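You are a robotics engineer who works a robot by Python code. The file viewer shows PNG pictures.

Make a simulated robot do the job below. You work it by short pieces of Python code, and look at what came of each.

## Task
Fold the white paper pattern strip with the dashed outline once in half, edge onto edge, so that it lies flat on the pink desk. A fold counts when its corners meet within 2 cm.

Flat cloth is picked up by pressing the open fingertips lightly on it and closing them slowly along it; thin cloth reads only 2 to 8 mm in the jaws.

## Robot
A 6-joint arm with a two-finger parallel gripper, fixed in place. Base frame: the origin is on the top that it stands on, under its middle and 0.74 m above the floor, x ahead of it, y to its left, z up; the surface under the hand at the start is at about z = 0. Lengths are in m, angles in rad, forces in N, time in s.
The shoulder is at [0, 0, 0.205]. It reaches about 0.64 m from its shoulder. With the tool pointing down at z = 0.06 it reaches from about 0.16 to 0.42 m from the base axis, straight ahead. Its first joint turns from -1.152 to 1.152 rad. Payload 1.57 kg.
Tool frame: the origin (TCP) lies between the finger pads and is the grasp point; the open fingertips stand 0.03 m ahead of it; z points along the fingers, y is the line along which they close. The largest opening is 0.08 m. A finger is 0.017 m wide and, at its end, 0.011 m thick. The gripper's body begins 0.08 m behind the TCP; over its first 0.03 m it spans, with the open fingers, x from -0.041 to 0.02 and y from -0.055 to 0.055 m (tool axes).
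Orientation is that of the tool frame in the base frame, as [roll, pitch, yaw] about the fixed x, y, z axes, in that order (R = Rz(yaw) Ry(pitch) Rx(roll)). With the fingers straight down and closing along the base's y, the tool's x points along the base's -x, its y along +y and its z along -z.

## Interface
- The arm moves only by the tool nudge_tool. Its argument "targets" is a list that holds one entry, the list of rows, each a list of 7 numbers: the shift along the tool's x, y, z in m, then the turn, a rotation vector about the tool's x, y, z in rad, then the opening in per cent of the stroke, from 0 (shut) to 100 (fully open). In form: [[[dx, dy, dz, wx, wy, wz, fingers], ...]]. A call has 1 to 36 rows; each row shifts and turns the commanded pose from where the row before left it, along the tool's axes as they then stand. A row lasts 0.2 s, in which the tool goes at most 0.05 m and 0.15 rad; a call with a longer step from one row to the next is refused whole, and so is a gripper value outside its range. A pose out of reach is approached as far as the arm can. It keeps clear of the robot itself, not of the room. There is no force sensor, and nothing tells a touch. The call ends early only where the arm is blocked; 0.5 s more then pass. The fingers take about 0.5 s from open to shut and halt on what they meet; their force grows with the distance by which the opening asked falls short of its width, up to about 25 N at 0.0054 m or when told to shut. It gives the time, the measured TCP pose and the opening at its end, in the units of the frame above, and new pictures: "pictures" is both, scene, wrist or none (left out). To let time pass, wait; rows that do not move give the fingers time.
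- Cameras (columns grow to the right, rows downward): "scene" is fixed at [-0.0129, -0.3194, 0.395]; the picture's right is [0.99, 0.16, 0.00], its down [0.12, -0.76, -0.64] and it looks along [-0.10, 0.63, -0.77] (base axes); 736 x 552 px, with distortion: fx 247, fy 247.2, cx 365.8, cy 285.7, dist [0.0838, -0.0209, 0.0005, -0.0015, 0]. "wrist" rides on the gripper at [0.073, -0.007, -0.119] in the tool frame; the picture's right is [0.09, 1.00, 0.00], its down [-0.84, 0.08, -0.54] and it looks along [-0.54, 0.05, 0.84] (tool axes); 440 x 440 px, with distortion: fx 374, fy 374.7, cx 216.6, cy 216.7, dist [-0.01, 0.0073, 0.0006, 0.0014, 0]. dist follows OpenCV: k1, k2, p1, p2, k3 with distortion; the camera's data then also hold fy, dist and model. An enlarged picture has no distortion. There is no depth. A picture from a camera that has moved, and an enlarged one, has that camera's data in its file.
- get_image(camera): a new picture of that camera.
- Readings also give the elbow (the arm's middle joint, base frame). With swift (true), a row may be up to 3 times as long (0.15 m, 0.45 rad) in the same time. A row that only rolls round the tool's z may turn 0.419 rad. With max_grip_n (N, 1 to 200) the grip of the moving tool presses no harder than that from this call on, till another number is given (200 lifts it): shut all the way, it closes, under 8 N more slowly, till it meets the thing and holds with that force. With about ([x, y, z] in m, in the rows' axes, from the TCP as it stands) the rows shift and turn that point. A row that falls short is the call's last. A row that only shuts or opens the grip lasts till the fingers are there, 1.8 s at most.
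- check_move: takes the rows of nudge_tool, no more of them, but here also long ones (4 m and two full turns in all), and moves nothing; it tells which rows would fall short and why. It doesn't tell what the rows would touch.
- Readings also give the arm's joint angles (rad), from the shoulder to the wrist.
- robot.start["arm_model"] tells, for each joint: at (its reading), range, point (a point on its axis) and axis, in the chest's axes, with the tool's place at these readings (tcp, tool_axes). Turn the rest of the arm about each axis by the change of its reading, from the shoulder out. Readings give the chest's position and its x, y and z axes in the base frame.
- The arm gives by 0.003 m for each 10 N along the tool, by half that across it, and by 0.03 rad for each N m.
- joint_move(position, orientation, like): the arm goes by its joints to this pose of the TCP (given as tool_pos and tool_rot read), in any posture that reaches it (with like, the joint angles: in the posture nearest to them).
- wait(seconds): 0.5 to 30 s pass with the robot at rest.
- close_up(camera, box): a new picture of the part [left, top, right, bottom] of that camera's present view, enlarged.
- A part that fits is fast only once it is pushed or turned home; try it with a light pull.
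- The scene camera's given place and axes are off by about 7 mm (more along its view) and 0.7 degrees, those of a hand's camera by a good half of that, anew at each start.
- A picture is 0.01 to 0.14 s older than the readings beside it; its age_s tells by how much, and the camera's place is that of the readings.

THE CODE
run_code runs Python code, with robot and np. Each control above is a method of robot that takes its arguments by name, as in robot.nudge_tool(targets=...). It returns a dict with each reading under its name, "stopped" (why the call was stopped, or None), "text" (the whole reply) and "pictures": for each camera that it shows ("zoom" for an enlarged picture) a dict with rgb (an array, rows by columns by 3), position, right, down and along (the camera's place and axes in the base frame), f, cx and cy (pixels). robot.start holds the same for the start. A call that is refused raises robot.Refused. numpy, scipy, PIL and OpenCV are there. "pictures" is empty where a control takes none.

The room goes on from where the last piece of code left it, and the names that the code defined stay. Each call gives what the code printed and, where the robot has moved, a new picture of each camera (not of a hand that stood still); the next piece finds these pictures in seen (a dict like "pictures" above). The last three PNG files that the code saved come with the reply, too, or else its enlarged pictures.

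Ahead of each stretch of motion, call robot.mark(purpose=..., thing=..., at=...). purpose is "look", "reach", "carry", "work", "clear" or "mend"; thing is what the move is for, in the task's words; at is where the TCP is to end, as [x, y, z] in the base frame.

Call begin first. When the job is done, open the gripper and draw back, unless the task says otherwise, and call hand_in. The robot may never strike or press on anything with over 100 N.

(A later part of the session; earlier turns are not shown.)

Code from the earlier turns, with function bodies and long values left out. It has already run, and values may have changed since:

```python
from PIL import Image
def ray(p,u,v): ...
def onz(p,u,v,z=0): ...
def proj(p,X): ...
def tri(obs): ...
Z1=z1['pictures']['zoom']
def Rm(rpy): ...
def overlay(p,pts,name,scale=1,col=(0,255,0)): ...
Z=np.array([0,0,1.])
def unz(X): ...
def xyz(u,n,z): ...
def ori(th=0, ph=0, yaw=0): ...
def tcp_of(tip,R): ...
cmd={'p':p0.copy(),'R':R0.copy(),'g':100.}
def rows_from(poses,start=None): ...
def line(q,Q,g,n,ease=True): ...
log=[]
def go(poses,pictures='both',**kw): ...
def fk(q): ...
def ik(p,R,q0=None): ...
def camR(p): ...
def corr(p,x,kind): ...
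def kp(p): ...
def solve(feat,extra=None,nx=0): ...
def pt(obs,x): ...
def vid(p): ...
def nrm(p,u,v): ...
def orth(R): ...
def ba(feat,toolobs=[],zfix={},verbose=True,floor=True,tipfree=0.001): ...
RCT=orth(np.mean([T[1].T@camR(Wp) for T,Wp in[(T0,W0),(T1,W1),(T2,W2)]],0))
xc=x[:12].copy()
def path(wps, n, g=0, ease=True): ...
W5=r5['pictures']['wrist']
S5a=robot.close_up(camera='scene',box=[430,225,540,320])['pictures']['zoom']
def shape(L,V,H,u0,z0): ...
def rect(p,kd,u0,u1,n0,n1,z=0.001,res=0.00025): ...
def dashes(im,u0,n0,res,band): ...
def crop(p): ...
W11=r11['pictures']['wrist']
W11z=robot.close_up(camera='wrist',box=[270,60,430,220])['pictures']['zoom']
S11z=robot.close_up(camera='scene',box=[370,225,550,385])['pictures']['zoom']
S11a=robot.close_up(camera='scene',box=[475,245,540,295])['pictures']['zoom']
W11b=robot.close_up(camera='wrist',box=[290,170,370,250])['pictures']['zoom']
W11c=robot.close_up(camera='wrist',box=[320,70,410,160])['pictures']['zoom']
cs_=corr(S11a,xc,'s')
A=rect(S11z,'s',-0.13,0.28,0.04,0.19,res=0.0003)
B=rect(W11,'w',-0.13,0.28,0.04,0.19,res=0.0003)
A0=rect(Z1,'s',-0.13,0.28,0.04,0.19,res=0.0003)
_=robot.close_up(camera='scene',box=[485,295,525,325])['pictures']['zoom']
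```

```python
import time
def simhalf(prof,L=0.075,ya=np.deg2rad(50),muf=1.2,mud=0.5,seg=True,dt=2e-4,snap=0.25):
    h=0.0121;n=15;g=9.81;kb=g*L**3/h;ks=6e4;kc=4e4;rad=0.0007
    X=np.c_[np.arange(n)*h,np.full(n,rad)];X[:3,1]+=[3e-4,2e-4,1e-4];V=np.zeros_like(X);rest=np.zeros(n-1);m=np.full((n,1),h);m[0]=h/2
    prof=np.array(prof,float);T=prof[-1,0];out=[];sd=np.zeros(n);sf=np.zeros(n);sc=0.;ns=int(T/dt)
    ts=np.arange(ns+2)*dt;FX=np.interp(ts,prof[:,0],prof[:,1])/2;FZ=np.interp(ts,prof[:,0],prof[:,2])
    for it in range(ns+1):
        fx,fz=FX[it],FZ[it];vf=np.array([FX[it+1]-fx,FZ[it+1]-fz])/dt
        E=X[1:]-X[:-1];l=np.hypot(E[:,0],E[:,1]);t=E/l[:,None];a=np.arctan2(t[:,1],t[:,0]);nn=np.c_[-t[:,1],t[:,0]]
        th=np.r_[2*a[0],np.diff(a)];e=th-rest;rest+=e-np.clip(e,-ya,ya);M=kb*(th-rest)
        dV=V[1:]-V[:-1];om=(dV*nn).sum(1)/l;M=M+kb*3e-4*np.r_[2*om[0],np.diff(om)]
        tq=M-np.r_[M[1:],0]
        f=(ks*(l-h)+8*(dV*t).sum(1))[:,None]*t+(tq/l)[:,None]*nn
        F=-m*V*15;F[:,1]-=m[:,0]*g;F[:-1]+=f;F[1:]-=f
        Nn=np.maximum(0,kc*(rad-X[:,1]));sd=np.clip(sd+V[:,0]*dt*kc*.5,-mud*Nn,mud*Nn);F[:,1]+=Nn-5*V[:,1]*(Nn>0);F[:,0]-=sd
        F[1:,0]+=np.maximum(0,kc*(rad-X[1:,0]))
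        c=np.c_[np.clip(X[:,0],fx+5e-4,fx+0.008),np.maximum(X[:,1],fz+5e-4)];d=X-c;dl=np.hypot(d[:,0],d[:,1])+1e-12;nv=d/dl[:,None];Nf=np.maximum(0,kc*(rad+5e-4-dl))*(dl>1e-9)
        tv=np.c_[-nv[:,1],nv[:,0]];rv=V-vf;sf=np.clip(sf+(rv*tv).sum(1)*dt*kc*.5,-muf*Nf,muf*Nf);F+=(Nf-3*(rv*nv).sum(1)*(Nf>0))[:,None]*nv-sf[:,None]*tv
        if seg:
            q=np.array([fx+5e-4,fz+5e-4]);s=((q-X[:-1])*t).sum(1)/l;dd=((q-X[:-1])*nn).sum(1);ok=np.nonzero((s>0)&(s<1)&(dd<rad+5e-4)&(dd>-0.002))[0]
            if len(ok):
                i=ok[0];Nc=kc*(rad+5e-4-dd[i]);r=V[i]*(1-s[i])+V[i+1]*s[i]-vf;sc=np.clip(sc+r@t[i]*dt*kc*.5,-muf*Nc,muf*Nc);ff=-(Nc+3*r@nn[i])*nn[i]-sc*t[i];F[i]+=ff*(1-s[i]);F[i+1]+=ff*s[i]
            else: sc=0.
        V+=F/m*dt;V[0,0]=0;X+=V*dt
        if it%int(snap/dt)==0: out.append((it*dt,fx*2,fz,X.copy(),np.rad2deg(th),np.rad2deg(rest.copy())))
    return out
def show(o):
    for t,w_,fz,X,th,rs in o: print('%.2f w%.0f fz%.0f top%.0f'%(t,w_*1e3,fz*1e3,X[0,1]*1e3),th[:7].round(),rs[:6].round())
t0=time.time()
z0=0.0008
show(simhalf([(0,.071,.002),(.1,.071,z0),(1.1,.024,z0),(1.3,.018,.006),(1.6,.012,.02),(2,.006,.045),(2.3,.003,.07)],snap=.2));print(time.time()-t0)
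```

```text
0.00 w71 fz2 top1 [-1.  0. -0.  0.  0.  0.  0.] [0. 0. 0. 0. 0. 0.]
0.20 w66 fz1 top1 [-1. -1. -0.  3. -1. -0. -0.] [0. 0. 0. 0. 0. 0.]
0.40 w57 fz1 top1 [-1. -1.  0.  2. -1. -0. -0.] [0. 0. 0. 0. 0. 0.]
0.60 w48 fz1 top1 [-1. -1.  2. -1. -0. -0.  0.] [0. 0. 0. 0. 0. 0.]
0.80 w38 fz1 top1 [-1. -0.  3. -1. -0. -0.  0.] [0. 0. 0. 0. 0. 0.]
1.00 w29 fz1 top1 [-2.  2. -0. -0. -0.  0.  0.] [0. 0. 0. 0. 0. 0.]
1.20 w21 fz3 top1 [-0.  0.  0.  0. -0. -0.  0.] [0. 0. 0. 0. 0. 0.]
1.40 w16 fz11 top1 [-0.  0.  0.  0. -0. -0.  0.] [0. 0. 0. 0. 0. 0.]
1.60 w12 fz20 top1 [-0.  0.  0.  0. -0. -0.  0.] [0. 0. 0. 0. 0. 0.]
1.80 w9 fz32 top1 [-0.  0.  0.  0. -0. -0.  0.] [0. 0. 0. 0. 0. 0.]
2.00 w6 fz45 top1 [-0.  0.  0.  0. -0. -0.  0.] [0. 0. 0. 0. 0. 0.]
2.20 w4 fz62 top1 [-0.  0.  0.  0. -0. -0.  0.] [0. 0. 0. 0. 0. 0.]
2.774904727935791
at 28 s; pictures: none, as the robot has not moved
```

```python
import inspect
src='''
def simhalf(prof,L=0.075,ya=np.deg2rad(50),muf=1.2,mud=0.5,seg=True,dt=2e-4,snap=0.25,pin=3):
    h=0.0121;n=15;g=9.81;kb=g*L**3/h;ks=6e4;kc=4e4;rad=0.0007
    X=np.c_[np.arange(n)*h,np.full(n,rad)];X[:3,1]+=[6e-4,4e-4,2e-4];V=np.zeros_like(X);rest=np.zeros(n-1);m=np.full((n,1),h);m[0]=h/2
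    prof=np.array(prof,float);T=prof[-1,0];out=[];sd=np.zeros(n);sf=np.zeros(n);sc=0.;ns=int(T/dt)
    ts=np.arange(ns+2)*dt;FX=np.interp(ts,prof[:,0],prof[:,1])/2;FZ=np.interp(ts,prof[:,0],prof[:,2]);off=X[pin,0]-FX[0]
    for it in range(ns+1):
        fx,fz=FX[it],FZ[it];vf=np.array([FX[it+1]-fx,FZ[it+1]-fz])/dt
        E=X[1:]-X[:-1];l=np.hypot(E[:,0],E[:,1]);t=E/l[:,None];a=np.arctan2(t[:,1],t[:,0]);nn=np.c_[-t[:,1],t[:,0]]
        th=np.r_[2*a[0],np.diff(a)];e=th-rest;rest+=e-np.clip(e,-ya,ya);M=kb*(th-rest)
        dV=V[1:]-V[:-1];om=(dV*nn).sum(1)/l;M=M+kb*3e-4*np.r_[2*om[0],np.diff(om)]
        tq=M-np.r_[M[1:],0]
        f=(ks*(l-h)+8*(dV*t).sum(1))[:,None]*t+(tq/l)[:,None]*nn
        F=-m*V*15;F[:,1]-=m[:,0]*g;F[:-1]+=f;F[1:]-=f
        Nn=np.maximum(0,kc*(rad-X[:,1]));sd=np.clip(sd+V[:,0]*dt*kc*.5,-mud*Nn,mud*Nn);F[:,1]+=Nn-5*V[:,1]*(Nn>0);F[:,0]-=sd
        F[1:,0]+=np.maximum(0,kc*(rad-X[1:,0]))
        c=np.c_[np.clip(X[:,0],fx+5e-4,fx+0.008),np.maximum(X[:,1],fz+5e-4)];d=X-c;dl=np.hypot(d[:,0],d[:,1])+1e-12;nv=d/dl[:,None];Nf=np.maximum(0,kc*(rad+5e-4-dl))*(dl>1e-9)
        tv=np.c_[-nv[:,1],nv[:,0]];rv=V-vf;sf=np.clip(sf+(rv*tv).sum(1)*dt*kc*.5,-muf*Nf,muf*Nf);F+=(Nf-3*(rv*nv).sum(1)*(Nf>0))[:,None]*nv-sf[:,None]*tv
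        if seg:
            q=np.array([fx+5e-4,fz+5e-4]);s=((q-X[:-1])*t).sum(1)/l;dd=((q-X[:-1])*nn).sum(1);ok=np.nonzero((s>0)&(s<1)&(dd<rad+5e-4)&(dd>-0.002))[0]
            if len(ok):
                i=ok[0];Nc=kc*(rad+5e-4-dd[i]);r=V[i]*(1-s[i])+V[i+1]*s[i]-vf;sc=np.clip(sc+r@t[i]*dt*kc*.5,-muf*Nc,muf*Nc);ff=-(Nc+3*r@nn[i])*nn[i]-sc*t[i];F[i]+=ff*(1-s[i]);F[i+1]+=ff*s[i]
            else: sc=0.
        if fz<0.00141: F[pin,0]+=kc*(fx+off-X[pin,0])-5*(V[pin,0]-vf[0])
        V+=F/m*dt;V[0,0]=0;X+=V*dt
        if it%int(round(snap/dt))==0: out.append((it*dt,fx*2,fz,X.copy(),np.rad2deg(th),np.rad2deg(rest.copy())))
    return out
'''
exec(src)
z0=0.0014
for seg in(True,False):
    print(seg);show(simhalf([(0,.071,z0),(1.0,.024,z0),(1.2,.018,.006),(1.6,.012,.02),(2,.006,.045),(2.4,.003,.08)],snap=.2,seg=seg))
print('no lift');show(simhalf([(0,.071,z0),(1.4,.003,z0),(2,.003,.08)],snap=.2))
```

```text
True
0.00 w71 fz1 top1 [-2. -0.  0.  1.  0.  0.  0.] [0. 0. 0. 0. 0. 0.]
0.20 w62 fz1 top1 [-0.  0.  0. -0. -0. -0.  0.] [0. 0. 0. 0. 0. 0.]
0.40 w52 fz1 top1 [-0.  0.  0. -0. -0.  0.  0.] [0. 0. 0. 0. 0. 0.]
0.60 w43 fz1 top1 [-0.  0.  0. -0.  0.  0.  0.] [0. 0. 0. 0. 0. 0.]
0.80 w33 fz1 top24 [-175.   19.   60.   13.   -4.   -2.    1.] [-140.   12.   10.    9.    0.    0.]
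1.00 w24 fz1 top32 [-169.    8.   35.   40.    2.   -1.   -0.] [-140.   12.   15.    9.    0.    0.]
1.20 w18 fz6 top38 [-171.    4.   29.   36.   15.    3.   -0.] [-140.   12.   15.    9.    0.    0.]
1.40 w15 fz13 top46 [-170.    1.   23.   30.   16.   10.    5.] [-140.   12.   15.    9.    0.    0.]
1.60 w12 fz20 top54 [-171.   -1.   19.   27.   15.   11.    8.] [-140.   12.   15.    9.    0.    0.]
1.80 w9 fz32 top67 [-172.   -3.   16.   23.   12.   11.    9.] [-140.   12.   15.    9.    0.    0.]
2.00 w6 fz45 top79 [-172.   -5.   12.   21.   11.   10.    9.] [-140.   12.   15.    9.    0.    0.]
2.20 w4 fz63 top97 [-171.   -6.    9.   18.    9.    8.    8.] [-140.   12.   15.    9.    0.    0.]
False
0.00 w71 fz1 top1 [-2. -0.  0.  1.  0.  0.  0.] [0. 0. 0. 0. 0. 0.]
0.20 w62 fz1 top1 [-0.  0.  0. -0. -0. -0.  0.] [0. 0. 0. 0. 0. 0.]
0.40 w52 fz1 top1 [-0.  0.  0. -0. -0.  0.  0.] [0. 0. 0. 0. 0. 0.]
0.60 w43 fz1 top1 [-0.  0.  0. -0.  0.  0.  0.] [0. 0. 0. 0. 0. 0.]
0.80 w33 fz1 top56 [-162.   19.   18.    6.    1.    8.   13.] [-140.   12.    6.    0.    0.    0.]
1.00 w24 fz1 top59 [-158.    7.   12.   17.   11.   10.    8.] [-140.   12.    6.    0.    0.    0.]
1.20 w18 fz6 top64 [-166.    4.   14.   24.    9.    8.    7.] [-140.   12.    6.    0.    0.    0.]
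1.40 w15 fz13 top72 [-169.    2.   14.   26.    6.    6.    6.] [-140.   12.    6.    0.    0.    0.]
1.60 w12 fz20 top79 [-172.    1.   14.   28.    5.    5.    5.] [-140.   12.    6.    0.    0.    0.]
1.80 w9 fz32 top92 [-174.   -1.   14.   30.    3.    4.    4.] [-140.   12.    6.    0.    0.    0.]
2.00 w6 fz45 top105 [-174.   -3.   12.   34.    2.    3.    3.] [-140.   12.    6.    0.    0.    0.]
2.20 w4 fz63 top122 [-174.   -4.    9.   36.   -0.    1.    1.] [-140.   12.    6.    0.    0.    0.]
no lift
0.00 w71 fz1 top1 [-2. -0.  0.  1.  0.  0.  0.] [0. 0. 0. 0. 0. 0.]
0.20 w61 fz1 top1 [-0.  0.  0. -0. -0. -0.  0.] [0. 0. 0. 0. 0. 0.]
0.40 w52 fz1 top1 [-0.  0.  0. -0. -0.  0.  0.] [0. 0. 0. 0. 0. 0.]
0.60 w42 fz1 top1 [-0.  0.  0. -0.  0.  0.  0.] [0. 0. 0. 0. 0. 0.]
0.80 w32 fz1 top32 [-146.    5.   22.   44.    4.   -0.   -0.] [-140.   12.   16.    8.    0.    0.]
1.00 w22 fz1 top32 [-171.    7.   36.   41.    2.   -1.   -0.] [-140.   12.   16.    8.    0.    0.]
1.20 w13 fz1 top35 [-175.   -2.   34.   54.    4.   -1.   -1.] [-140.   12.   16.    8.    0.    0.]
1.40 w3 fz1 top37 [-173.   -6.   13.   77.    5.   -1.   -1.] [-140.   12.   16.   27.    0.    0.]
1.60 w3 fz28 top63 [-172.   -6.    6.   41.   12.   10.    8.] [-140.   12.   16.   27.    0.    0.]
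1.80 w3 fz54 top89 [-172.   -6.    5.   33.    6.    7.    7.] [-140.   12.   16.   27.    0.    0.]
2.00 w3 fz80 top115 [-172.   -6.    4.   31.    4.    4.    4.] [-140.   12.   16.   27.    0.    0.]
at 28 s; pictures: none, as the robot has not moved
```

```python
exec(src.replace("V+=F/m*dt;V[0,0]=0","F[0,1]+=3*(X[0,1]<0.004 and it*dt<0.2)\n        V+=F/m*dt;V[0,0]=0"))
for seg in(True,False):
    print(seg);show(simhalf([(0,.071,z0),(1.2,.024,z0),(1.4,.018,.006),(1.6,.012,.02),(2,.006,.045),(2.4,.003,.08)],snap=.2,seg=seg))
print('no lift');show(simhalf([(0,.071,z0),(1.6,.003,z0),(2,.003,.08)],snap=.2))
print('2 cells');show(simhalf([(0,.047,z0),(1.0,.014,z0),(1.2,.010,.008),(1.6,.005,.04),(2,.003,.08)],snap=.2,pin=2))
```

```text
True
0.00 w71 fz1 top1 [-2. -0.  0.  1.  0.  0.  0.] [0. 0. 0. 0. 0. 0.]
0.20 w63 fz1 top12 [-24. -14.   6.  19.   1.  -1.  -0.] [0. 0. 0. 0. 0. 0.]
0.40 w55 fz1 top20 [-42. -24.  11.  33.   2.  -1.  -0.] [0. 0. 0. 0. 0. 0.]
0.60 w48 fz1 top25 [-67. -24.  16.  40.   3.  -1.  -0.] [-17.   0.   0.   0.   0.   0.]
0.80 w40 fz1 top29 [-96. -18.  21.  44.   3.  -1.  -1.] [-46.   0.   0.   0.   0.   0.]
1.00 w32 fz1 top32 [-119.  -15.   24.   48.    4.   -1.   -1.] [-69.   0.   0.   0.   0.   0.]
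1.20 w24 fz1 top34 [-136.  -14.   25.   54.    4.   -1.   -1.] [-86.   0.   0.   4.   0.   0.]
1.40 w18 fz6 top39 [-138.  -17.   18.   48.   20.    1.   -1.] [-88.   0.   0.   4.   0.   0.]
1.60 w12 fz20 top54 [-136.  -22.    6.   33.   23.   16.    9.] [-88.   0.   0.   4.   0.   0.]
1.80 w9 fz32 top67 [-142.  -20.    3.   26.   19.   15.   12.] [-92.   0.   0.   4.   0.   0.]
2.00 w6 fz45 top80 [-155.  -14.    3.   20.   15.   13.   11.] [-105.    0.    0.    4.    0.    0.]
2.20 w4 fz63 top97 [-162.  -11.    2.   16.   11.   10.   10.] [-112.    0.    0.    4.    0.    0.]
False
0.00 w71 fz1 top1 [-2. -0.  0.  1.  0.  0.  0.] [0. 0. 0. 0. 0. 0.]
0.20 w63 fz1 top13 [-23. -15.   4.  20.   2.  -0.  -0.] [0. 0. 0. 0. 0. 0.]
0.40 w55 fz1 top20 [-39. -24.   7.  33.   4.  -1.  -0.] [0. 0. 0. 0. 0. 0.]
0.60 w48 fz1 top25 [-53. -29.   9.  43.   5.  -1.  -0.] [-3.  0.  0.  0.  0.  0.]
0.80 w40 fz1 top29 [-86. -22.  15.  46.   6.  -1.  -0.] [-36.   0.   0.   0.   0.   0.]
1.00 w32 fz1 top32 [-109.  -19.   19.   50.    6.   -1.   -0.] [-59.   0.   0.   0.   0.   0.]
1.20 w24 fz1 top34 [-124.  -18.   18.   57.    6.   -1.   -0.] [-74.   0.   0.   7.   0.   0.]
1.40 w18 fz6 top38 [-121.  -17.   16.   40.   18.    4.   -0.] [-74.   0.   0.   7.   0.   0.]
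1.60 w12 fz20 top53 [-135.  -17.   19.   24.   14.   11.    8.] [-85.   0.   0.   7.   0.   0.]
1.80 w9 fz32 top66 [-143.  -17.   16.   21.   12.   11.    9.] [-93.   0.   0.   7.   0.   0.]
2.00 w6 fz45 top79 [-156.  -11.   13.   19.   11.   10.    9.] [-106.    0.    0.    7.    0.    0.]
2.20 w4 fz63 top97 [-162.   -9.   10.   16.    9.    8.    8.] [-112.    0.    0.    7.    0.    0.]
no lift
0.00 w71 fz1 top1 [-2. -0.  0.  1.  0.  0.  0.] [0. 0. 0. 0. 0. 0.]
0.20 w62 fz1 top13 [-26. -16.   7.  21.   2.  -1.  -0.] [0. 0. 0. 0. 0. 0.]
0.40 w54 fz1 top21 [-44. -26.  12.  35.   3.  -1.  -0.] [0. 0. 0. 0. 0. 0.]
0.60 w46 fz1 top26 [-76. -22.  17.  41.   3.  -1.  -0.] [-26.   0.   0.   0.   0.   0.]
0.80 w37 fz1 top30 [-104.  -17.   22.   45.    4.   -1.   -1.] [-54.   0.   0.   0.   0.   0.]
1.00 w29 fz1 top32 [-127.  -14.   26.   50.    4.   -1.   -1.] [-77.   0.   0.   0.   0.   0.]
1.20 w20 fz1 top34 [-142.  -14.   25.   58.    4.   -1.   -1.] [-92.   0.   0.   8.   0.   0.]
1.40 w12 fz1 top36 [-156.  -14.   24.   66.    4.   -1.   -1.] [-106.    0.    0.   16.    0.    0.]
1.60 w3 fz1 top37 [-170.   -8.   12.   79.    4.   -1.   -1.] [-120.    0.    0.   29.    0.    0.]
1.80 w3 fz41 top76 [-169.   -7.    2.   38.    9.    8.    8.] [-120.    0.    0.   29.    0.    0.]
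2.00 w3 fz80 top115 [-169.   -7.    1.   33.    4.    4.    4.] [-120.    0.    0.   29.    0.    0.]
2 cells
0.00 w47 fz1 top1 [-2. -0.  0.  1.  0.  0.  0.] [0. 0. 0. 0. 0. 0.]
0.20 w40 fz1 top7 [-24.  -6.  18.   1.  -1.  -0.   0.] [0. 0. 0. 0. 0. 0.]
0.40 w34 fz1 top15 [-71.  -4.  38.   3.  -1.  -0.  -0.] [-21.   0.   0.   0.   0.   0.]
0.60 w27 fz1 top19 [-106.    4.   47.    4.   -1.   -1.   -0.] [-56.   0.   0.   0.   0.   0.]
0.80 w21 fz1 top21 [-129.    6.   56.    4.   -1.   -1.   -0.] [-79.   0.   6.   0.   0.   0.]
1.00 w14 fz1 top23 [-147.    5.   66.    4.   -1.   -1.   -0.] [-97.   0.  16.   0.   0.   0.]
1.20 w10 fz8 top30 [-151.   -3.   53.   21.    5.    0.   -0.] [-101.    0.   16.    0.    0.    0.]
1.40 w7 fz24 top47 [-151.  -12.   37.   17.   14.   10.    6.] [-101.    0.   16.    0.    0.    0.]
1.60 w5 fz40 top63 [-161.   -9.   30.   13.   11.   10.    8.] [-111.    0.   16.    0.    0.    0.]
1.80 w4 fz60 top83 [-165.   -8.   25.    9.    8.    8.    8.] [-115.    0.   16.    0.    0.    0.]
2.00 w3 fz80 top103 [-169.   -6.   23.    7.    7.    7.    6.] [-119.    0.   16.    0.    0.    0.]
at 28 s; pictures: none, as the robot has not moved
```

```python
UM,NM,TH,YW=0.063,0.1195,8,1.5
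wp=[(0.13,0.119,0.05,7,0,2,64),(0.092,0.119,0.04,8,0,1.7,80),(0.067,NM,0.02,TH,0,YW,92),(UM,NM,0.006,TH,0,YW,95)]
ps=path(wp,7);print(robot.check_move(targets=[rows_from(ps)])['text'])
r12=go(ps)
W12=r12['pictures']['wrist']
S12z=robot.close_up(camera='scene',box=[370,225,550,385])['pictures']['zoom']
B=rect(W12,'w',-0.04,0.17,0.05,0.19,res=0.0003);Image.fromarray(B).save('e.png');Image.fromarray(S12z['rgb']).save('f.png')
print(dashes(B,-0.04,0.05,0.0003,(0.14,0.165))[:,:2].T);print(dashes(B,-0.04,0.05,0.0003,(0.075,0.1))[:,:2].T)
```

```text
every row is in reach
t 29.9 stopped None w 0.0759 q [0.134, 0.223, 0.0, 2.525, 0.164, 0.517, 0.469]
 tip unz [0.0627 0.1194 0.007 ] err [-0.0003 -0.      0.001 ] rot err [ 0.0029  0.0034 -0.0024]
[[-0.0292  0.0151  0.0238  0.0344  0.0438  0.0549  0.0655  0.0754  0.0857
   0.0974  0.108   0.1683]
 [ 0.1584  0.1447  0.1583  0.1582  0.1584  0.1585  0.1584  0.1578  0.1572
   0.1563  0.156   0.1519]]
[[-0.0191 -0.0102  0.0005  0.0117  0.0246  0.0295  0.0366  0.047   0.05
   0.0586  0.0696  0.0811  0.0923  0.1031  0.1136  0.123   0.1341  0.145
   0.1506  0.1558]
 [ 0.0878  0.0873  0.0868  0.0869  0.0864  0.0805  0.0859  0.0858  0.0809
   0.0857  0.0854  0.0853  0.0846  0.0839  0.083   0.0827  0.0823  0.0816
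   0.076   0.0812]]
at 30 s; pictures: scene, wrist, e.png, f.png
```

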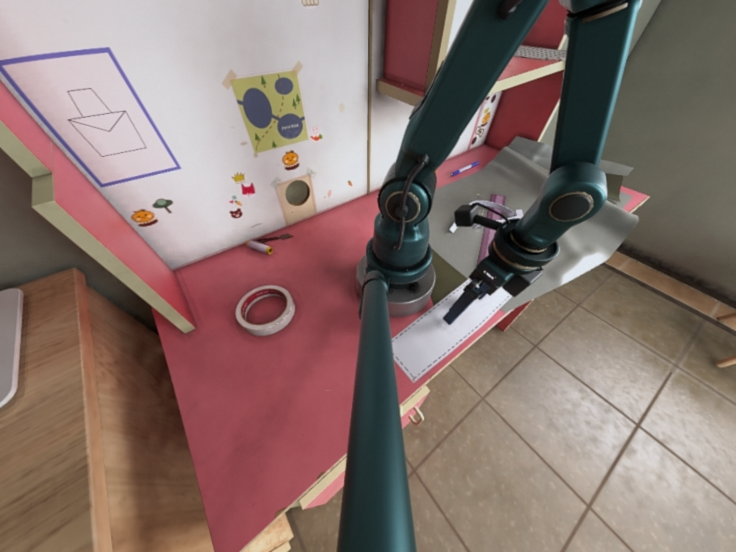

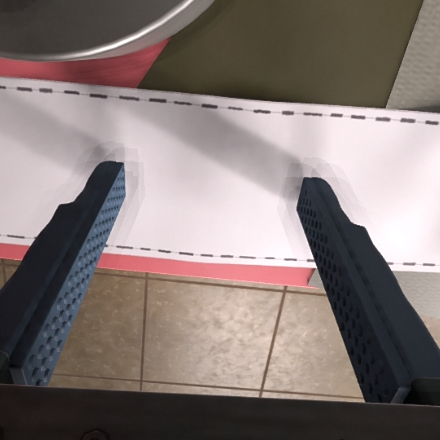

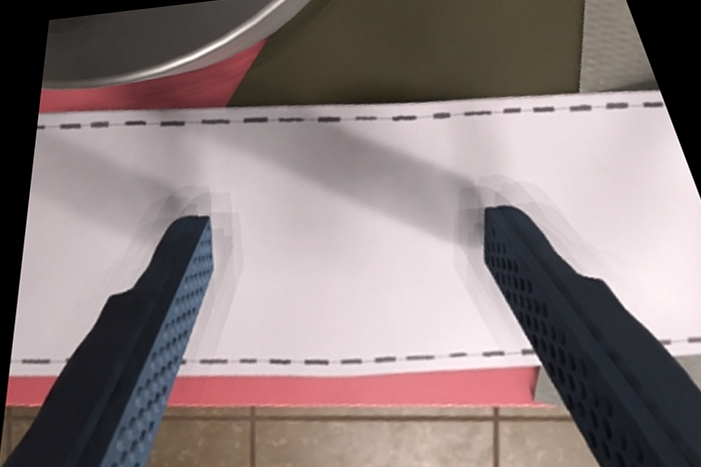

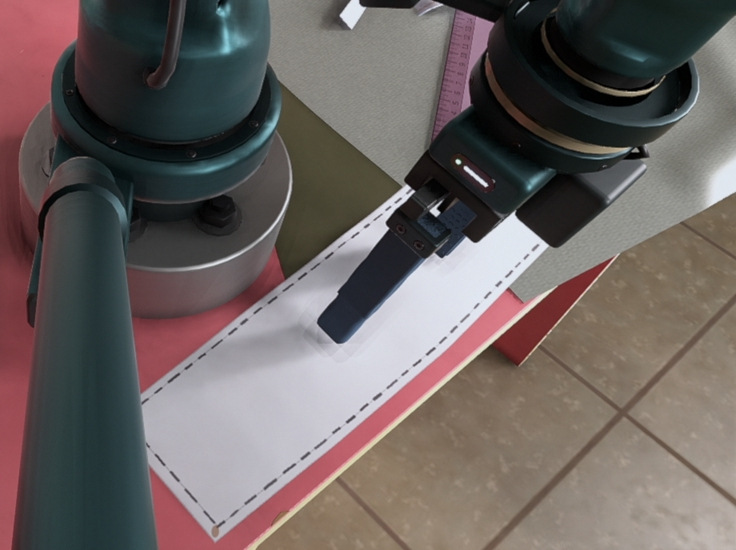

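```python
UM=0.064
R=ori(TH,0,YW);pp=lambda z:tcp_of(xyz(UM,NM,z),R)
robot.mark(purpose='work',thing='fold the white paper pattern strip at its middle',at=[float(v) for v in pp(-0.0008)])
ps=[(pp(0.002),R,95),(pp(-0.0008),R,95),(pp(-0.0008),R,95)]+[(pp(-0.0008),R,g) for g in np.linspace(95,70,7)[1:]]
r13=go(ps)
W13=r13['pictures']['wrist']
S13z=robot.close_up(camera='scene',box=[370,225,550,385])['pictures']['zoom']
W13z=robot.close_up(camera='wrist',box=[100,60,330,290])['pictures']['zoom']
```

```text
t 34.2 stopped None w 0.0538 q [0.136, 0.248, 0.0, 2.534, 0.183, 0.475, 0.445]
 tip unz [0.0657 0.1207 0.0032] err [0.0015 0.0011 0.004 ] rot err [-0.0067 -0.0046 -0.0063]
at 34 s; pictures: scene, wrist, 106_zoom.png, 107_zoom.png
```

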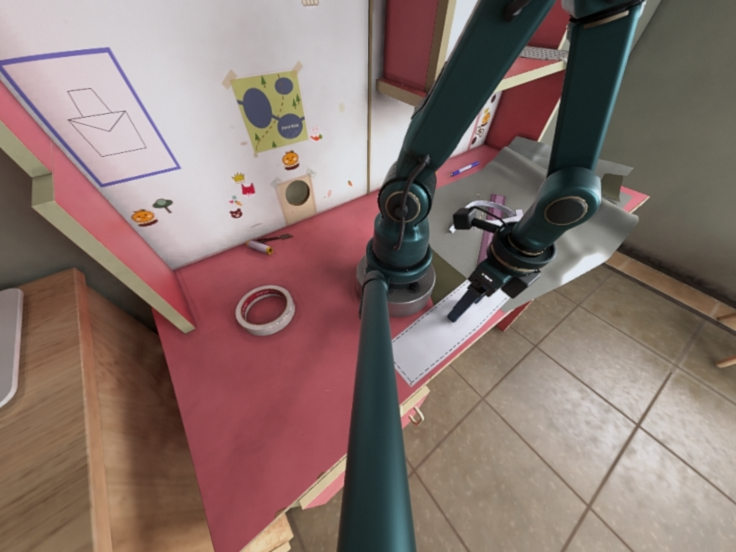

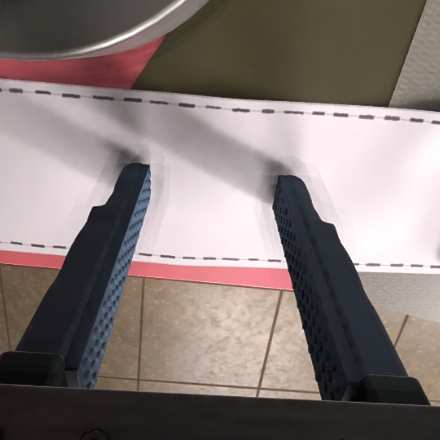

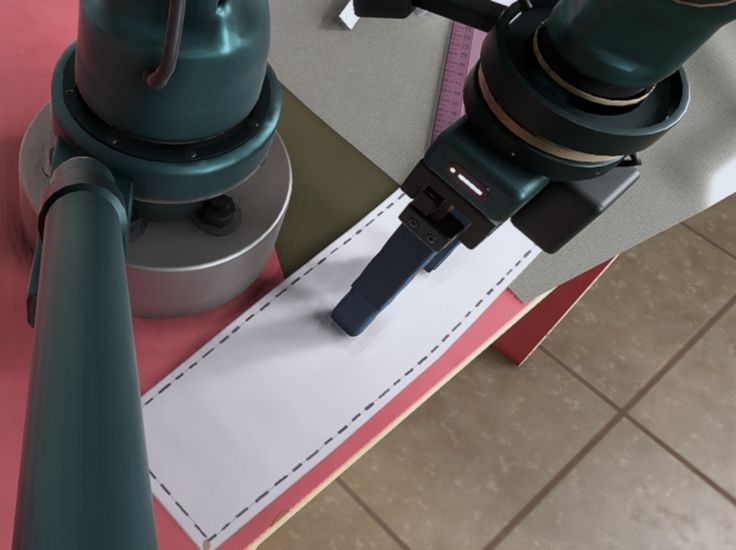

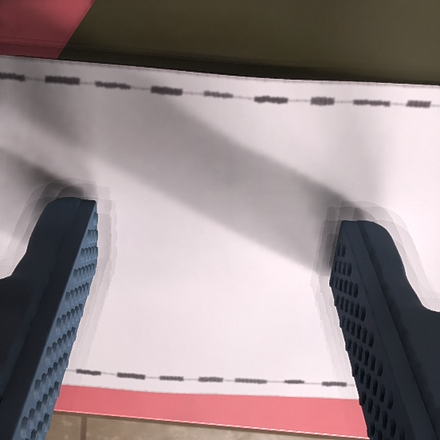

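```python
B=rect(W13,'w',-0.04,0.17,0.05,0.19,res=0.0003);A=rect(S13z,'s',-0.13,0.17,0.05,0.19,res=0.0003);A2=rect(S12z,'s',-0.13,0.17,0.05,0.19,res=0.0003)
Image.fromarray(np.vstack([A2,A])).save('e.png');Image.fromarray(B).save('f.png')
print(dashes(B,-0.04,0.05,0.0003,(0.14,0.168))[:,:2].T);print(dashes(B,-0.04,0.05,0.0003,(0.075,0.1))[:,:2].T)
print(dashes(A,-0.13,0.05,0.0003,(0.14,0.168))[:,:2].T);print(dashes(A,-0.13,0.05,0.0003,(0.075,0.1))[:,:2].T)
for r in(r12,r13):
    p_,R_,_=fk(r['joint angles']);print(unz(p_+0.03*R_[:,2]),np.rad2deg(np.arcsin(R_[2,1])),np.rad2deg(np.arcsin(Rm(r['tool_rot'])[2,1])),np.rad2deg(np.arcsin((camR(r['pictures']['wrist'])@RCT.T)[2,1])))
print(np.rad2deg(np.arcsin(cmd['R'][2,1])))
for r in log:
    print(np.round([np.rad2deg(np.arcsin(fk(r['joint angles'])[1][2,1])),np.rad2deg(np.arcsin(Rm(r['tool_rot'])[2,1]))],2),end=' ')
_=robot.close_up(camera='scene',box=[435,295,485,335])['pictures']['zoom'];Image.fromarray(_['rgb']).save('g.png')
```

```text
[[-0.0255 -0.0153 -0.0052  0.0361  0.0468  0.0572  0.0673  0.0774  0.0889
   0.0994  0.1489  0.161 ]
 [ 0.1589  0.1592  0.1588  0.1585  0.1584  0.158   0.1573  0.1566  0.1557
   0.1552  0.152   0.151 ]]
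[[-0.0191 -0.0083  0.0027  0.0156  0.0277  0.0383  0.0498  0.061   0.0724
   0.0837  0.0944  0.1048  0.1141  0.1254  0.1363  0.147 ]
 [ 0.0884  0.0879  0.0881  0.0875  0.0869  0.0867  0.0866  0.086   0.0858
   0.0848  0.0839  0.083   0.0826  0.0821  0.0814  0.081 ]]
[[-0.1061 -0.0955 -0.085  -0.0724 -0.0597 -0.0489 -0.0384 -0.0269 -0.0169
  -0.0067  0.0031  0.0146  0.0249  0.0345  0.0454  0.0558  0.0658  0.0763
   0.0877  0.0982  0.1095  0.12    0.1296  0.1384  0.1483]
 [ 0.1614  0.1612  0.1611  0.1613  0.1612  0.1614  0.1617  0.1614  0.1616
   0.1611  0.1612  0.161   0.1607  0.1608  0.1606  0.1601  0.1594  0.1586
   0.1574  0.1567  0.1558  0.1551  0.1542  0.1536  0.1528]]
[[-0.0827 -0.0717 -0.0612 -0.0566 -0.0515 -0.0403 -0.0279 -0.0189 -0.0077
   0.004   0.0067  0.0176  0.0295  0.031   0.04    0.0514  0.0624  0.0735
   0.084   0.0942  0.1046  0.1075  0.1141  0.1253  0.134 ]
 [ 0.0936  0.0929  0.0924  0.0871  0.0919  0.0913  0.0905  0.0898  0.089
   0.0888  0.0801  0.0879  0.0872  0.0816  0.0871  0.0868  0.086   0.0859
   0.0854  0.0848  0.084   0.0972  0.0834  0.0828  0.0865]]
[0.0644 0.1192 0.0069] -0.10539248951588315 -0.1470318614039746 -0.07577706139779694
[0.0653 0.1196 0.0016] 0.3410033416857271 0.4310687643279303 0.37649593154748495
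5.507722299372514e-16
[-0.01 -0.03] [0.08 0.03] [0.02 0.03] [0.1  0.21] [9.81 9.95] [0.08 0.09] [-0.13 -0.15] [-0.13  0.09] [0.18 0.15] [0.14 0.26] [-0.11 -0.15] [0.34 0.43]
at 37 s; pictures: e.png, f.png, g.png
```

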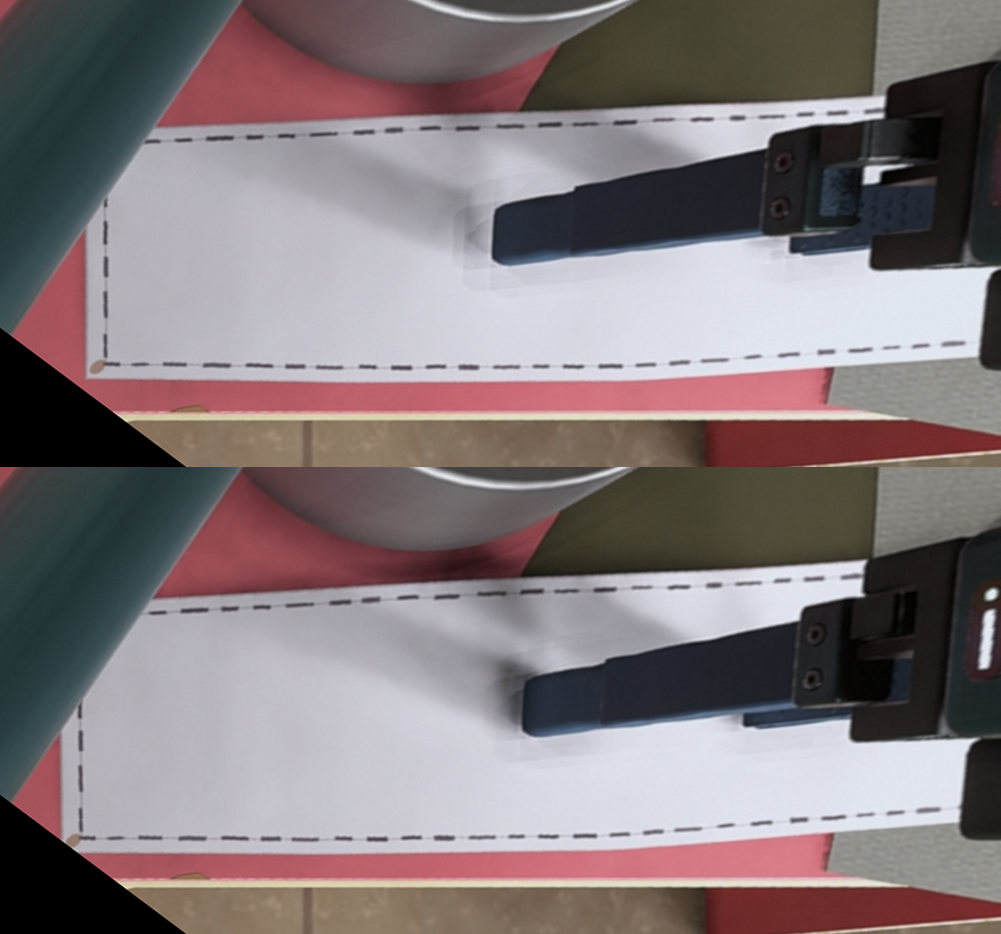

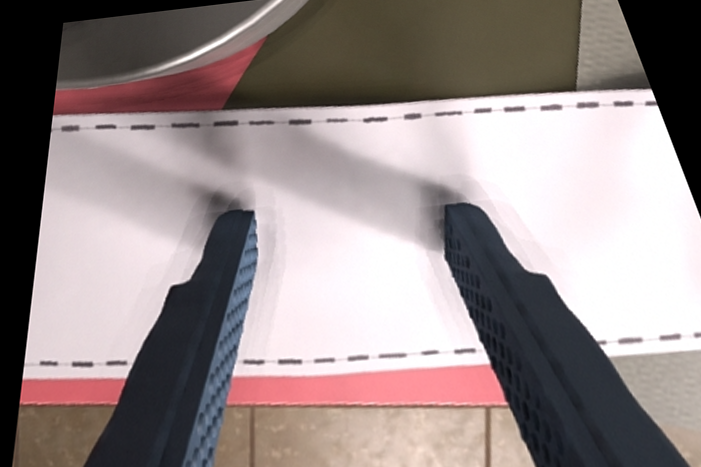

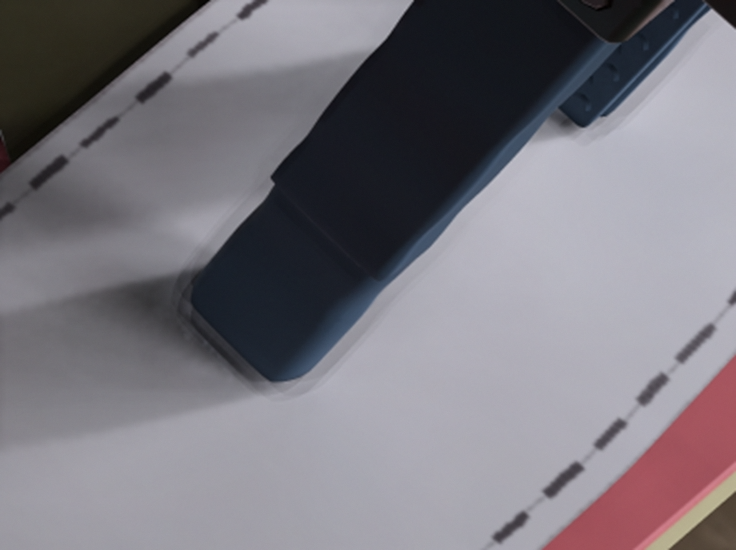

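```python
print(unz(cmd['p']+0.03*cmd['R'][:,2]),cmd['g'])
R=cmd['R'];p=cmd['p']
robot.mark(purpose='mend',thing='centre the white paper pattern strip between the fingers',at=[float(v) for v in p])
r14=go([(p,R,g) for g in np.linspace(70,96,6)[1:]])
W14=r14['pictures']['wrist']
S14z=robot.close_up(camera='scene',box=[370,225,550,385])['pictures']['zoom']
B=rect(W14,'w',-0.04,0.17,0.05,0.19,res=0.0003);A=rect(S14z,'s',-0.13,0.17,0.05,0.19,res=0.0003)
Image.fromarray(A).save('e.png');Image.fromarray(B).save('f.png')
print(dashes(B,-0.04,0.05,0.0003,(0.14,0.168))[:,:2].T);print(dashes(B,-0.04,0.05,0.0003,(0.075,0.1))[:,:2].T)
print(dashes(A,-0.13,0.05,0.0003,(0.14,0.168))[:,:2].T);print(dashes(A,-0.13,0.05,0.0003,(0.075,0.1))[:,:2].T)
def roll(r): return np.round([np.rad2deg(np.arcsin(fk(r['joint angles'])[1][2,1])),np.rad2deg(np.arcsin(Rm(r['tool_rot'])[2,1]))],2)
print(roll(r14))
```

```text
[ 0.064   0.1195 -0.0008] 70.0
t 38.5 stopped None w 0.0762 q [0.14, 0.251, 0.0, 2.529, 0.182, 0.48, 0.443]
 tip unz [0.0656 0.1213 0.0032] err [0.0015 0.0018 0.004 ] rot err [-0.0038 -0.0016 -0.0053]
[[-0.0257  0.0173  0.0279  0.0382  0.0475  0.0586  0.0689  0.0788  0.089
   0.1002  0.1106  0.1602]
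 [ 0.1648  0.1621  0.1613  0.1605  0.16    0.1593  0.1584  0.1571  0.1558
   0.1542  0.1532  0.148 ]]
[[-0.0192 -0.0104 -0.0075 -0.0016  0.0002  0.0113  0.0241  0.036   0.0464
   0.0577  0.0688  0.0802  0.0912  0.1019  0.1121  0.1216  0.1326  0.1435
   0.1533]
 [ 0.094   0.093   0.088   0.0874  0.0919  0.0913  0.09    0.0888  0.0881
   0.0872  0.0862  0.0854  0.084   0.0826  0.0812  0.0803  0.0793  0.078
   0.0771]]
[[-0.0159 -0.0058  0.0043  0.0142  0.0256  0.0359  0.0454  0.0565  0.0668
   0.0767  0.087   0.0983  0.1091  0.1205  0.1311  0.1407  0.1496]
 [ 0.1675  0.1671  0.1662  0.1658  0.165   0.1642  0.1637  0.1629  0.1619
   0.1607  0.1594  0.1577  0.1563  0.1548  0.1536  0.1522  0.1511]]
[[-0.0446 -0.0334 -0.0214 -0.0125 -0.0017  0.0096  0.017   0.0224  0.0245
   0.0343  0.0448  0.0564  0.0679  0.0702  0.0793  0.09    0.0918  0.1003
   0.1016  0.1105  0.1202  0.1358  0.1367]
 [ 0.0998  0.0987  0.0974  0.0962  0.095   0.0943  0.0883  0.0929  0.0868
   0.0917  0.0909  0.0898  0.0883  0.083   0.0875  0.0863  0.0992  0.0852
   0.0934  0.0838  0.0828  0.0975  0.0876]]
[0.28 0.26]
at 39 s; pictures: scene, wrist, e.png, f.png
```

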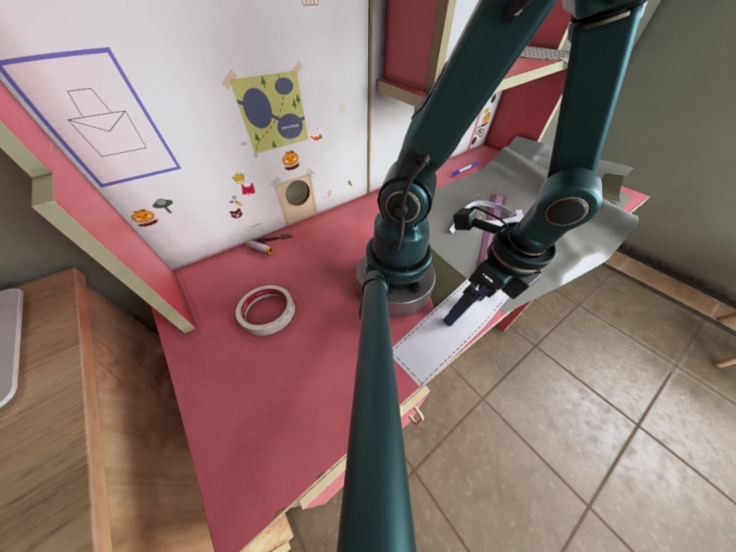

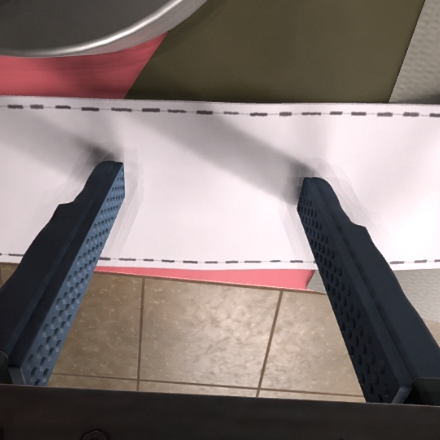

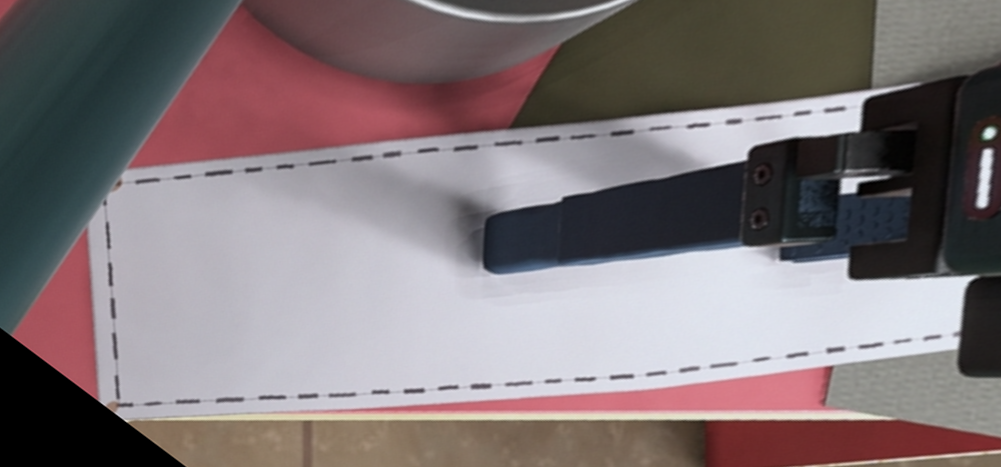

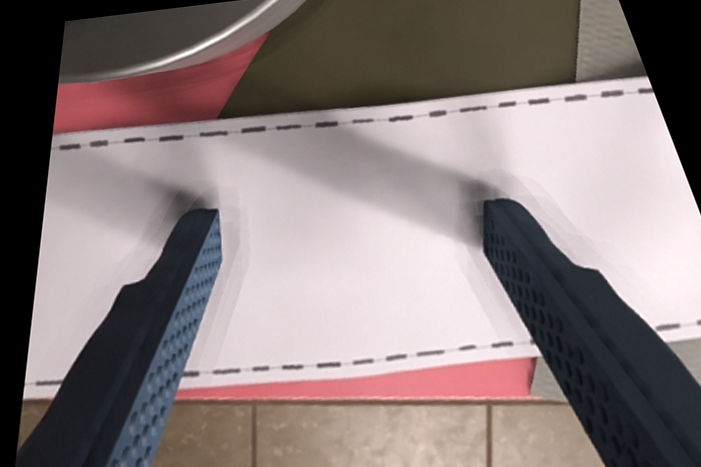

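```python
wp=[(UM,NM,-0.0008,8,0,1.5,96),(UM+0.002,NM-0.0015,-0.0007,8.5,0.3,-2.5,96),(UM+0.005,NM-0.0035,-0.0005,9,0.2,-6.5,96)]
ps=path(wp,6);print(robot.check_move(targets=[rows_from(ps)])['text'],ik(ps[-1][0],ps[-1][1],r14['joint angles']))
robot.mark(purpose='mend',thing='straighten the white paper pattern strip',at=[float(v) for v in ps[-1][0]])
r15=go(ps)
def look(r):
    Wp=r['pictures']['wrist'];Sz=robot.close_up(camera='scene',box=[370,225,550,385])['pictures']['zoom']
    B=rect(Wp,'w',-0.04,0.17,0.05,0.19,res=0.0003);A=rect(Sz,'s',-0.13,0.28,0.05,0.19,res=0.0003)
    Image.fromarray(A).save('e.png');Image.fromarray(B).save('f.png')
    for im,u0 in((B,-0.04),(A,-0.13)):
        for band in((0.14,0.17),(0.07,0.1)): print(dashes(im,u0,0.05,0.0003,band)[:,:2].T)
    print(roll(r));return Sz
S15z=look(r15)
```

```text
every row is in reach [ 0.1477  0.2663 -0.      2.5231  0.2388  0.4772  0.5264]
t 43.3 stopped None w 0.0762 q [0.141, 0.251, 0.0, 2.525, 0.227, 0.485, 0.539]
 tip unz [0.0683 0.1172 0.0021] err [-0.0006  0.001   0.0027] rot err [ 0.0006 -0.0061 -0.0044]
[[-0.0286  0.0151  0.0264  0.0367  0.0461  0.0569  0.0673  0.0772  0.0874
   0.0988  0.1092  0.1582]
 [ 0.1528  0.1551  0.1556  0.1559  0.1566  0.1572  0.1575  0.1573  0.1571
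   0.1568  0.157   0.157 ]]
[[-0.0134 -0.0047  0.0058  0.0091  0.0168  0.0178  0.03    0.0422  0.0528
   0.0643  0.0753  0.0866  0.0978  0.1085  0.1189  0.1242  0.1283  0.1394
   0.1502  0.1608]
 [ 0.0839  0.084   0.0842  0.0769  0.0851  0.0768  0.0852  0.0851  0.0855
   0.0859  0.086   0.0865  0.0863  0.0861  0.0859  0.0813  0.0861  0.0863
   0.0863  0.0865]]
[[-0.0966 -0.0855 -0.075  -0.0624 -0.0497 -0.0389 -0.0287 -0.0171 -0.007
   0.0032  0.013   0.0242  0.0348  0.0444  0.0555  0.0659  0.0756  0.086
   0.0974  0.1083  0.1197  0.1302  0.1395  0.1487]
 [ 0.1511  0.1512  0.1518  0.1527  0.1534  0.1543  0.1551  0.1555  0.1563
   0.1565  0.1572  0.1577  0.1581  0.1587  0.1591  0.1593  0.1592  0.1592
   0.1586  0.1585  0.1583  0.1582  0.1579  0.1579]]
[[-0.0782 -0.0687 -0.0578 -0.0473 -0.0376 -0.0264 -0.014  -0.0047  0.0065
   0.0179  0.0284  0.0312  0.0427  0.053   0.0647  0.0756  0.0962  0.1257
   0.1286  0.1697  0.1989]
 [ 0.0846  0.0846  0.0846  0.0848  0.0848  0.0849  0.0848  0.0845  0.0844
   0.0849  0.079   0.0849  0.0851  0.0857  0.086   0.0859  0.0861  0.0771
   0.0898  0.0804  0.0927]]
[0.21 0.2 ]
at 43 s; pictures: scene, wrist, e.png, f.png
```

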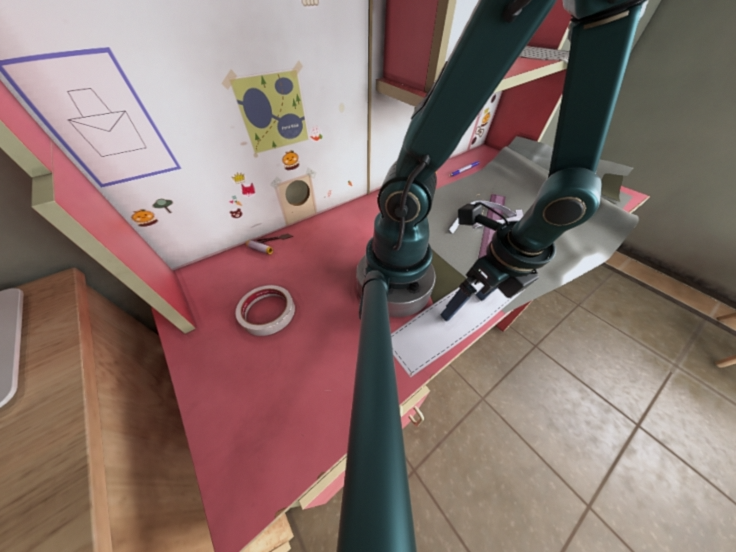

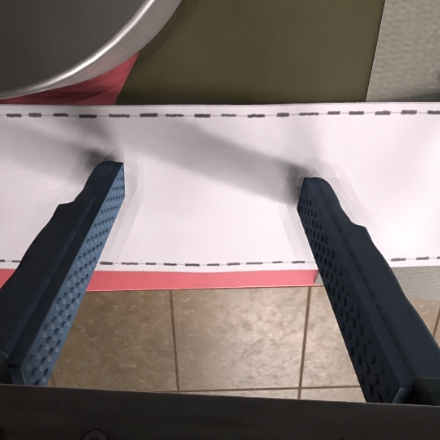

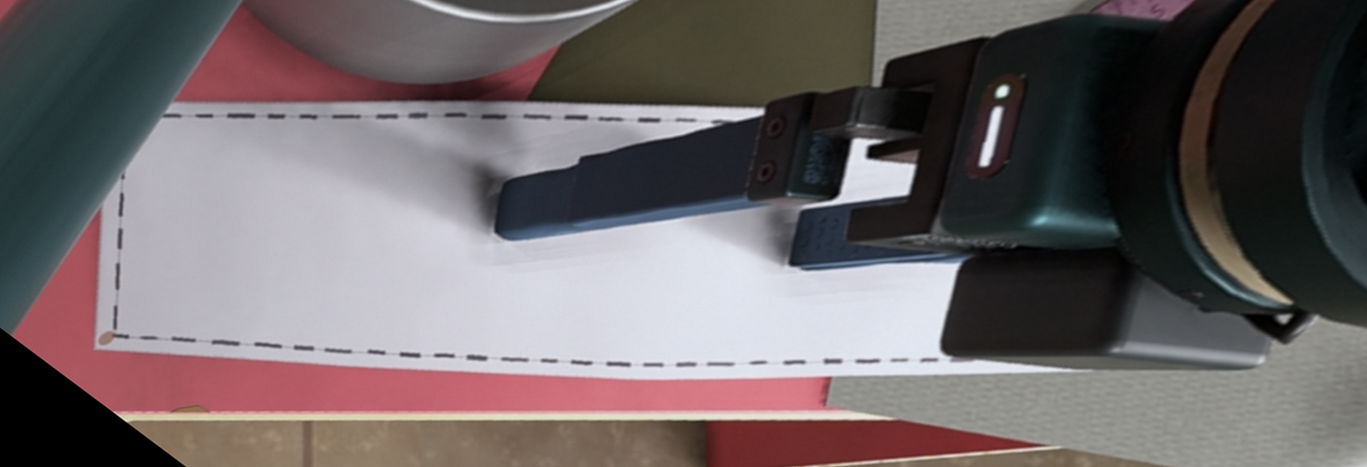

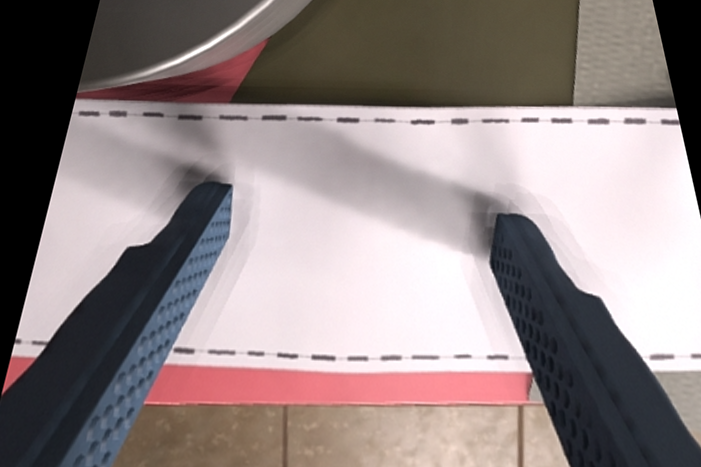

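```python
UM,NM,TH,YW=0.069,0.1148,9.5,-1.1
R=ori(TH,0.25,YW);pp=lambda z:tcp_of(xyz(UM,NM,z),R)
print(ik(pp(-0.0012),R,r15['joint angles']))
ps=[(cmd['p']+Z*0.004,cmd['R'],96),(cmd['p']+Z*0.007,cmd['R'],96),(pp(0.0075),R,96),(pp(0.006),R,96),(pp(0.002),R,96),(pp(-0.0012),R,96),(pp(-0.0012),R,96)]+[(pp(-0.0012),R,g) for g in np.linspace(96,78,7)[1:]]
robot.mark(purpose='work',thing='fold the white paper pattern strip at its middle',at=[float(v) for v in pp(-0.0012)])
r16=go(ps)
S16z=look(r16)
```

```text
[ 0.135   0.2781 -0.      2.5142  0.226   0.4881  0.4568]
t 46.9 stopped stopped in row 10: the arm was blocked; the commanded pose is now the measured one w 0.0681 q [0.127, 0.258, 0.0, 2.513, 0.215, 0.504, 0.473]
 tip unz [0.0706 0.1159 0.002 ] err [0.0016 0.001  0.0032] rot err [ 0.0003 -0.0048 -0.003 ]
[[-0.0243 -0.0132  0.0287  0.0392  0.0487  0.0597  0.0701  0.0801  0.0904
   0.1018  0.1125  0.1623]
 [ 0.1537  0.1539  0.156   0.1564  0.157   0.1577  0.1578  0.1575  0.1572
   0.1568  0.157   0.1566]]
[[-0.0113 -0.0086 -0.0026  0.0081  0.0089  0.0194  0.0324  0.0448  0.0527
   0.0551  0.0668  0.0778  0.0892  0.1004  0.1112  0.1216  0.1294  0.1312
   0.1425  0.1536  0.1637]
 [ 0.0841  0.079   0.084   0.0841  0.0768  0.0848  0.0847  0.0847  0.0797
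   0.085   0.0854  0.0855  0.086   0.0856  0.0854  0.0851  0.0801  0.0852
   0.0854  0.0852  0.0854]]
[[-0.0947 -0.0835 -0.0732 -0.0605 -0.0477 -0.037  -0.0267 -0.0152 -0.0052
   0.005   0.0149  0.0264  0.0367  0.0462  0.0572  0.0677  0.0777  0.0881
   0.0994  0.1102  0.1218  0.1322  0.1419  0.1509  0.2356  0.2627]
 [ 0.1525  0.1526  0.153   0.1539  0.1546  0.1553  0.1561  0.1564  0.1572
   0.1573  0.1579  0.1584  0.1587  0.1592  0.1596  0.1597  0.1595  0.1592
   0.1588  0.1586  0.1582  0.1581  0.1577  0.1576  0.1422  0.1444]]
[[-0.0776 -0.0668 -0.0559 -0.0453 -0.0355 -0.0243 -0.0117 -0.0025  0.0062
   0.0087  0.0203  0.0331  0.0446  0.0547  0.066   0.077   0.0882  0.0989
   0.1035  0.1102  0.1472  0.1726  0.2147]
 [ 0.0856  0.0856  0.0854  0.0855  0.0856  0.0855  0.0854  0.0851  0.0793
   0.0849  0.0854  0.0853  0.0856  0.0861  0.0863  0.0863  0.0868  0.0869
   0.0925  0.0873  0.0953  0.0871  0.0994]]
[0.28 0.26]
at 47 s; pictures: scene, wrist, e.png, f.png
```

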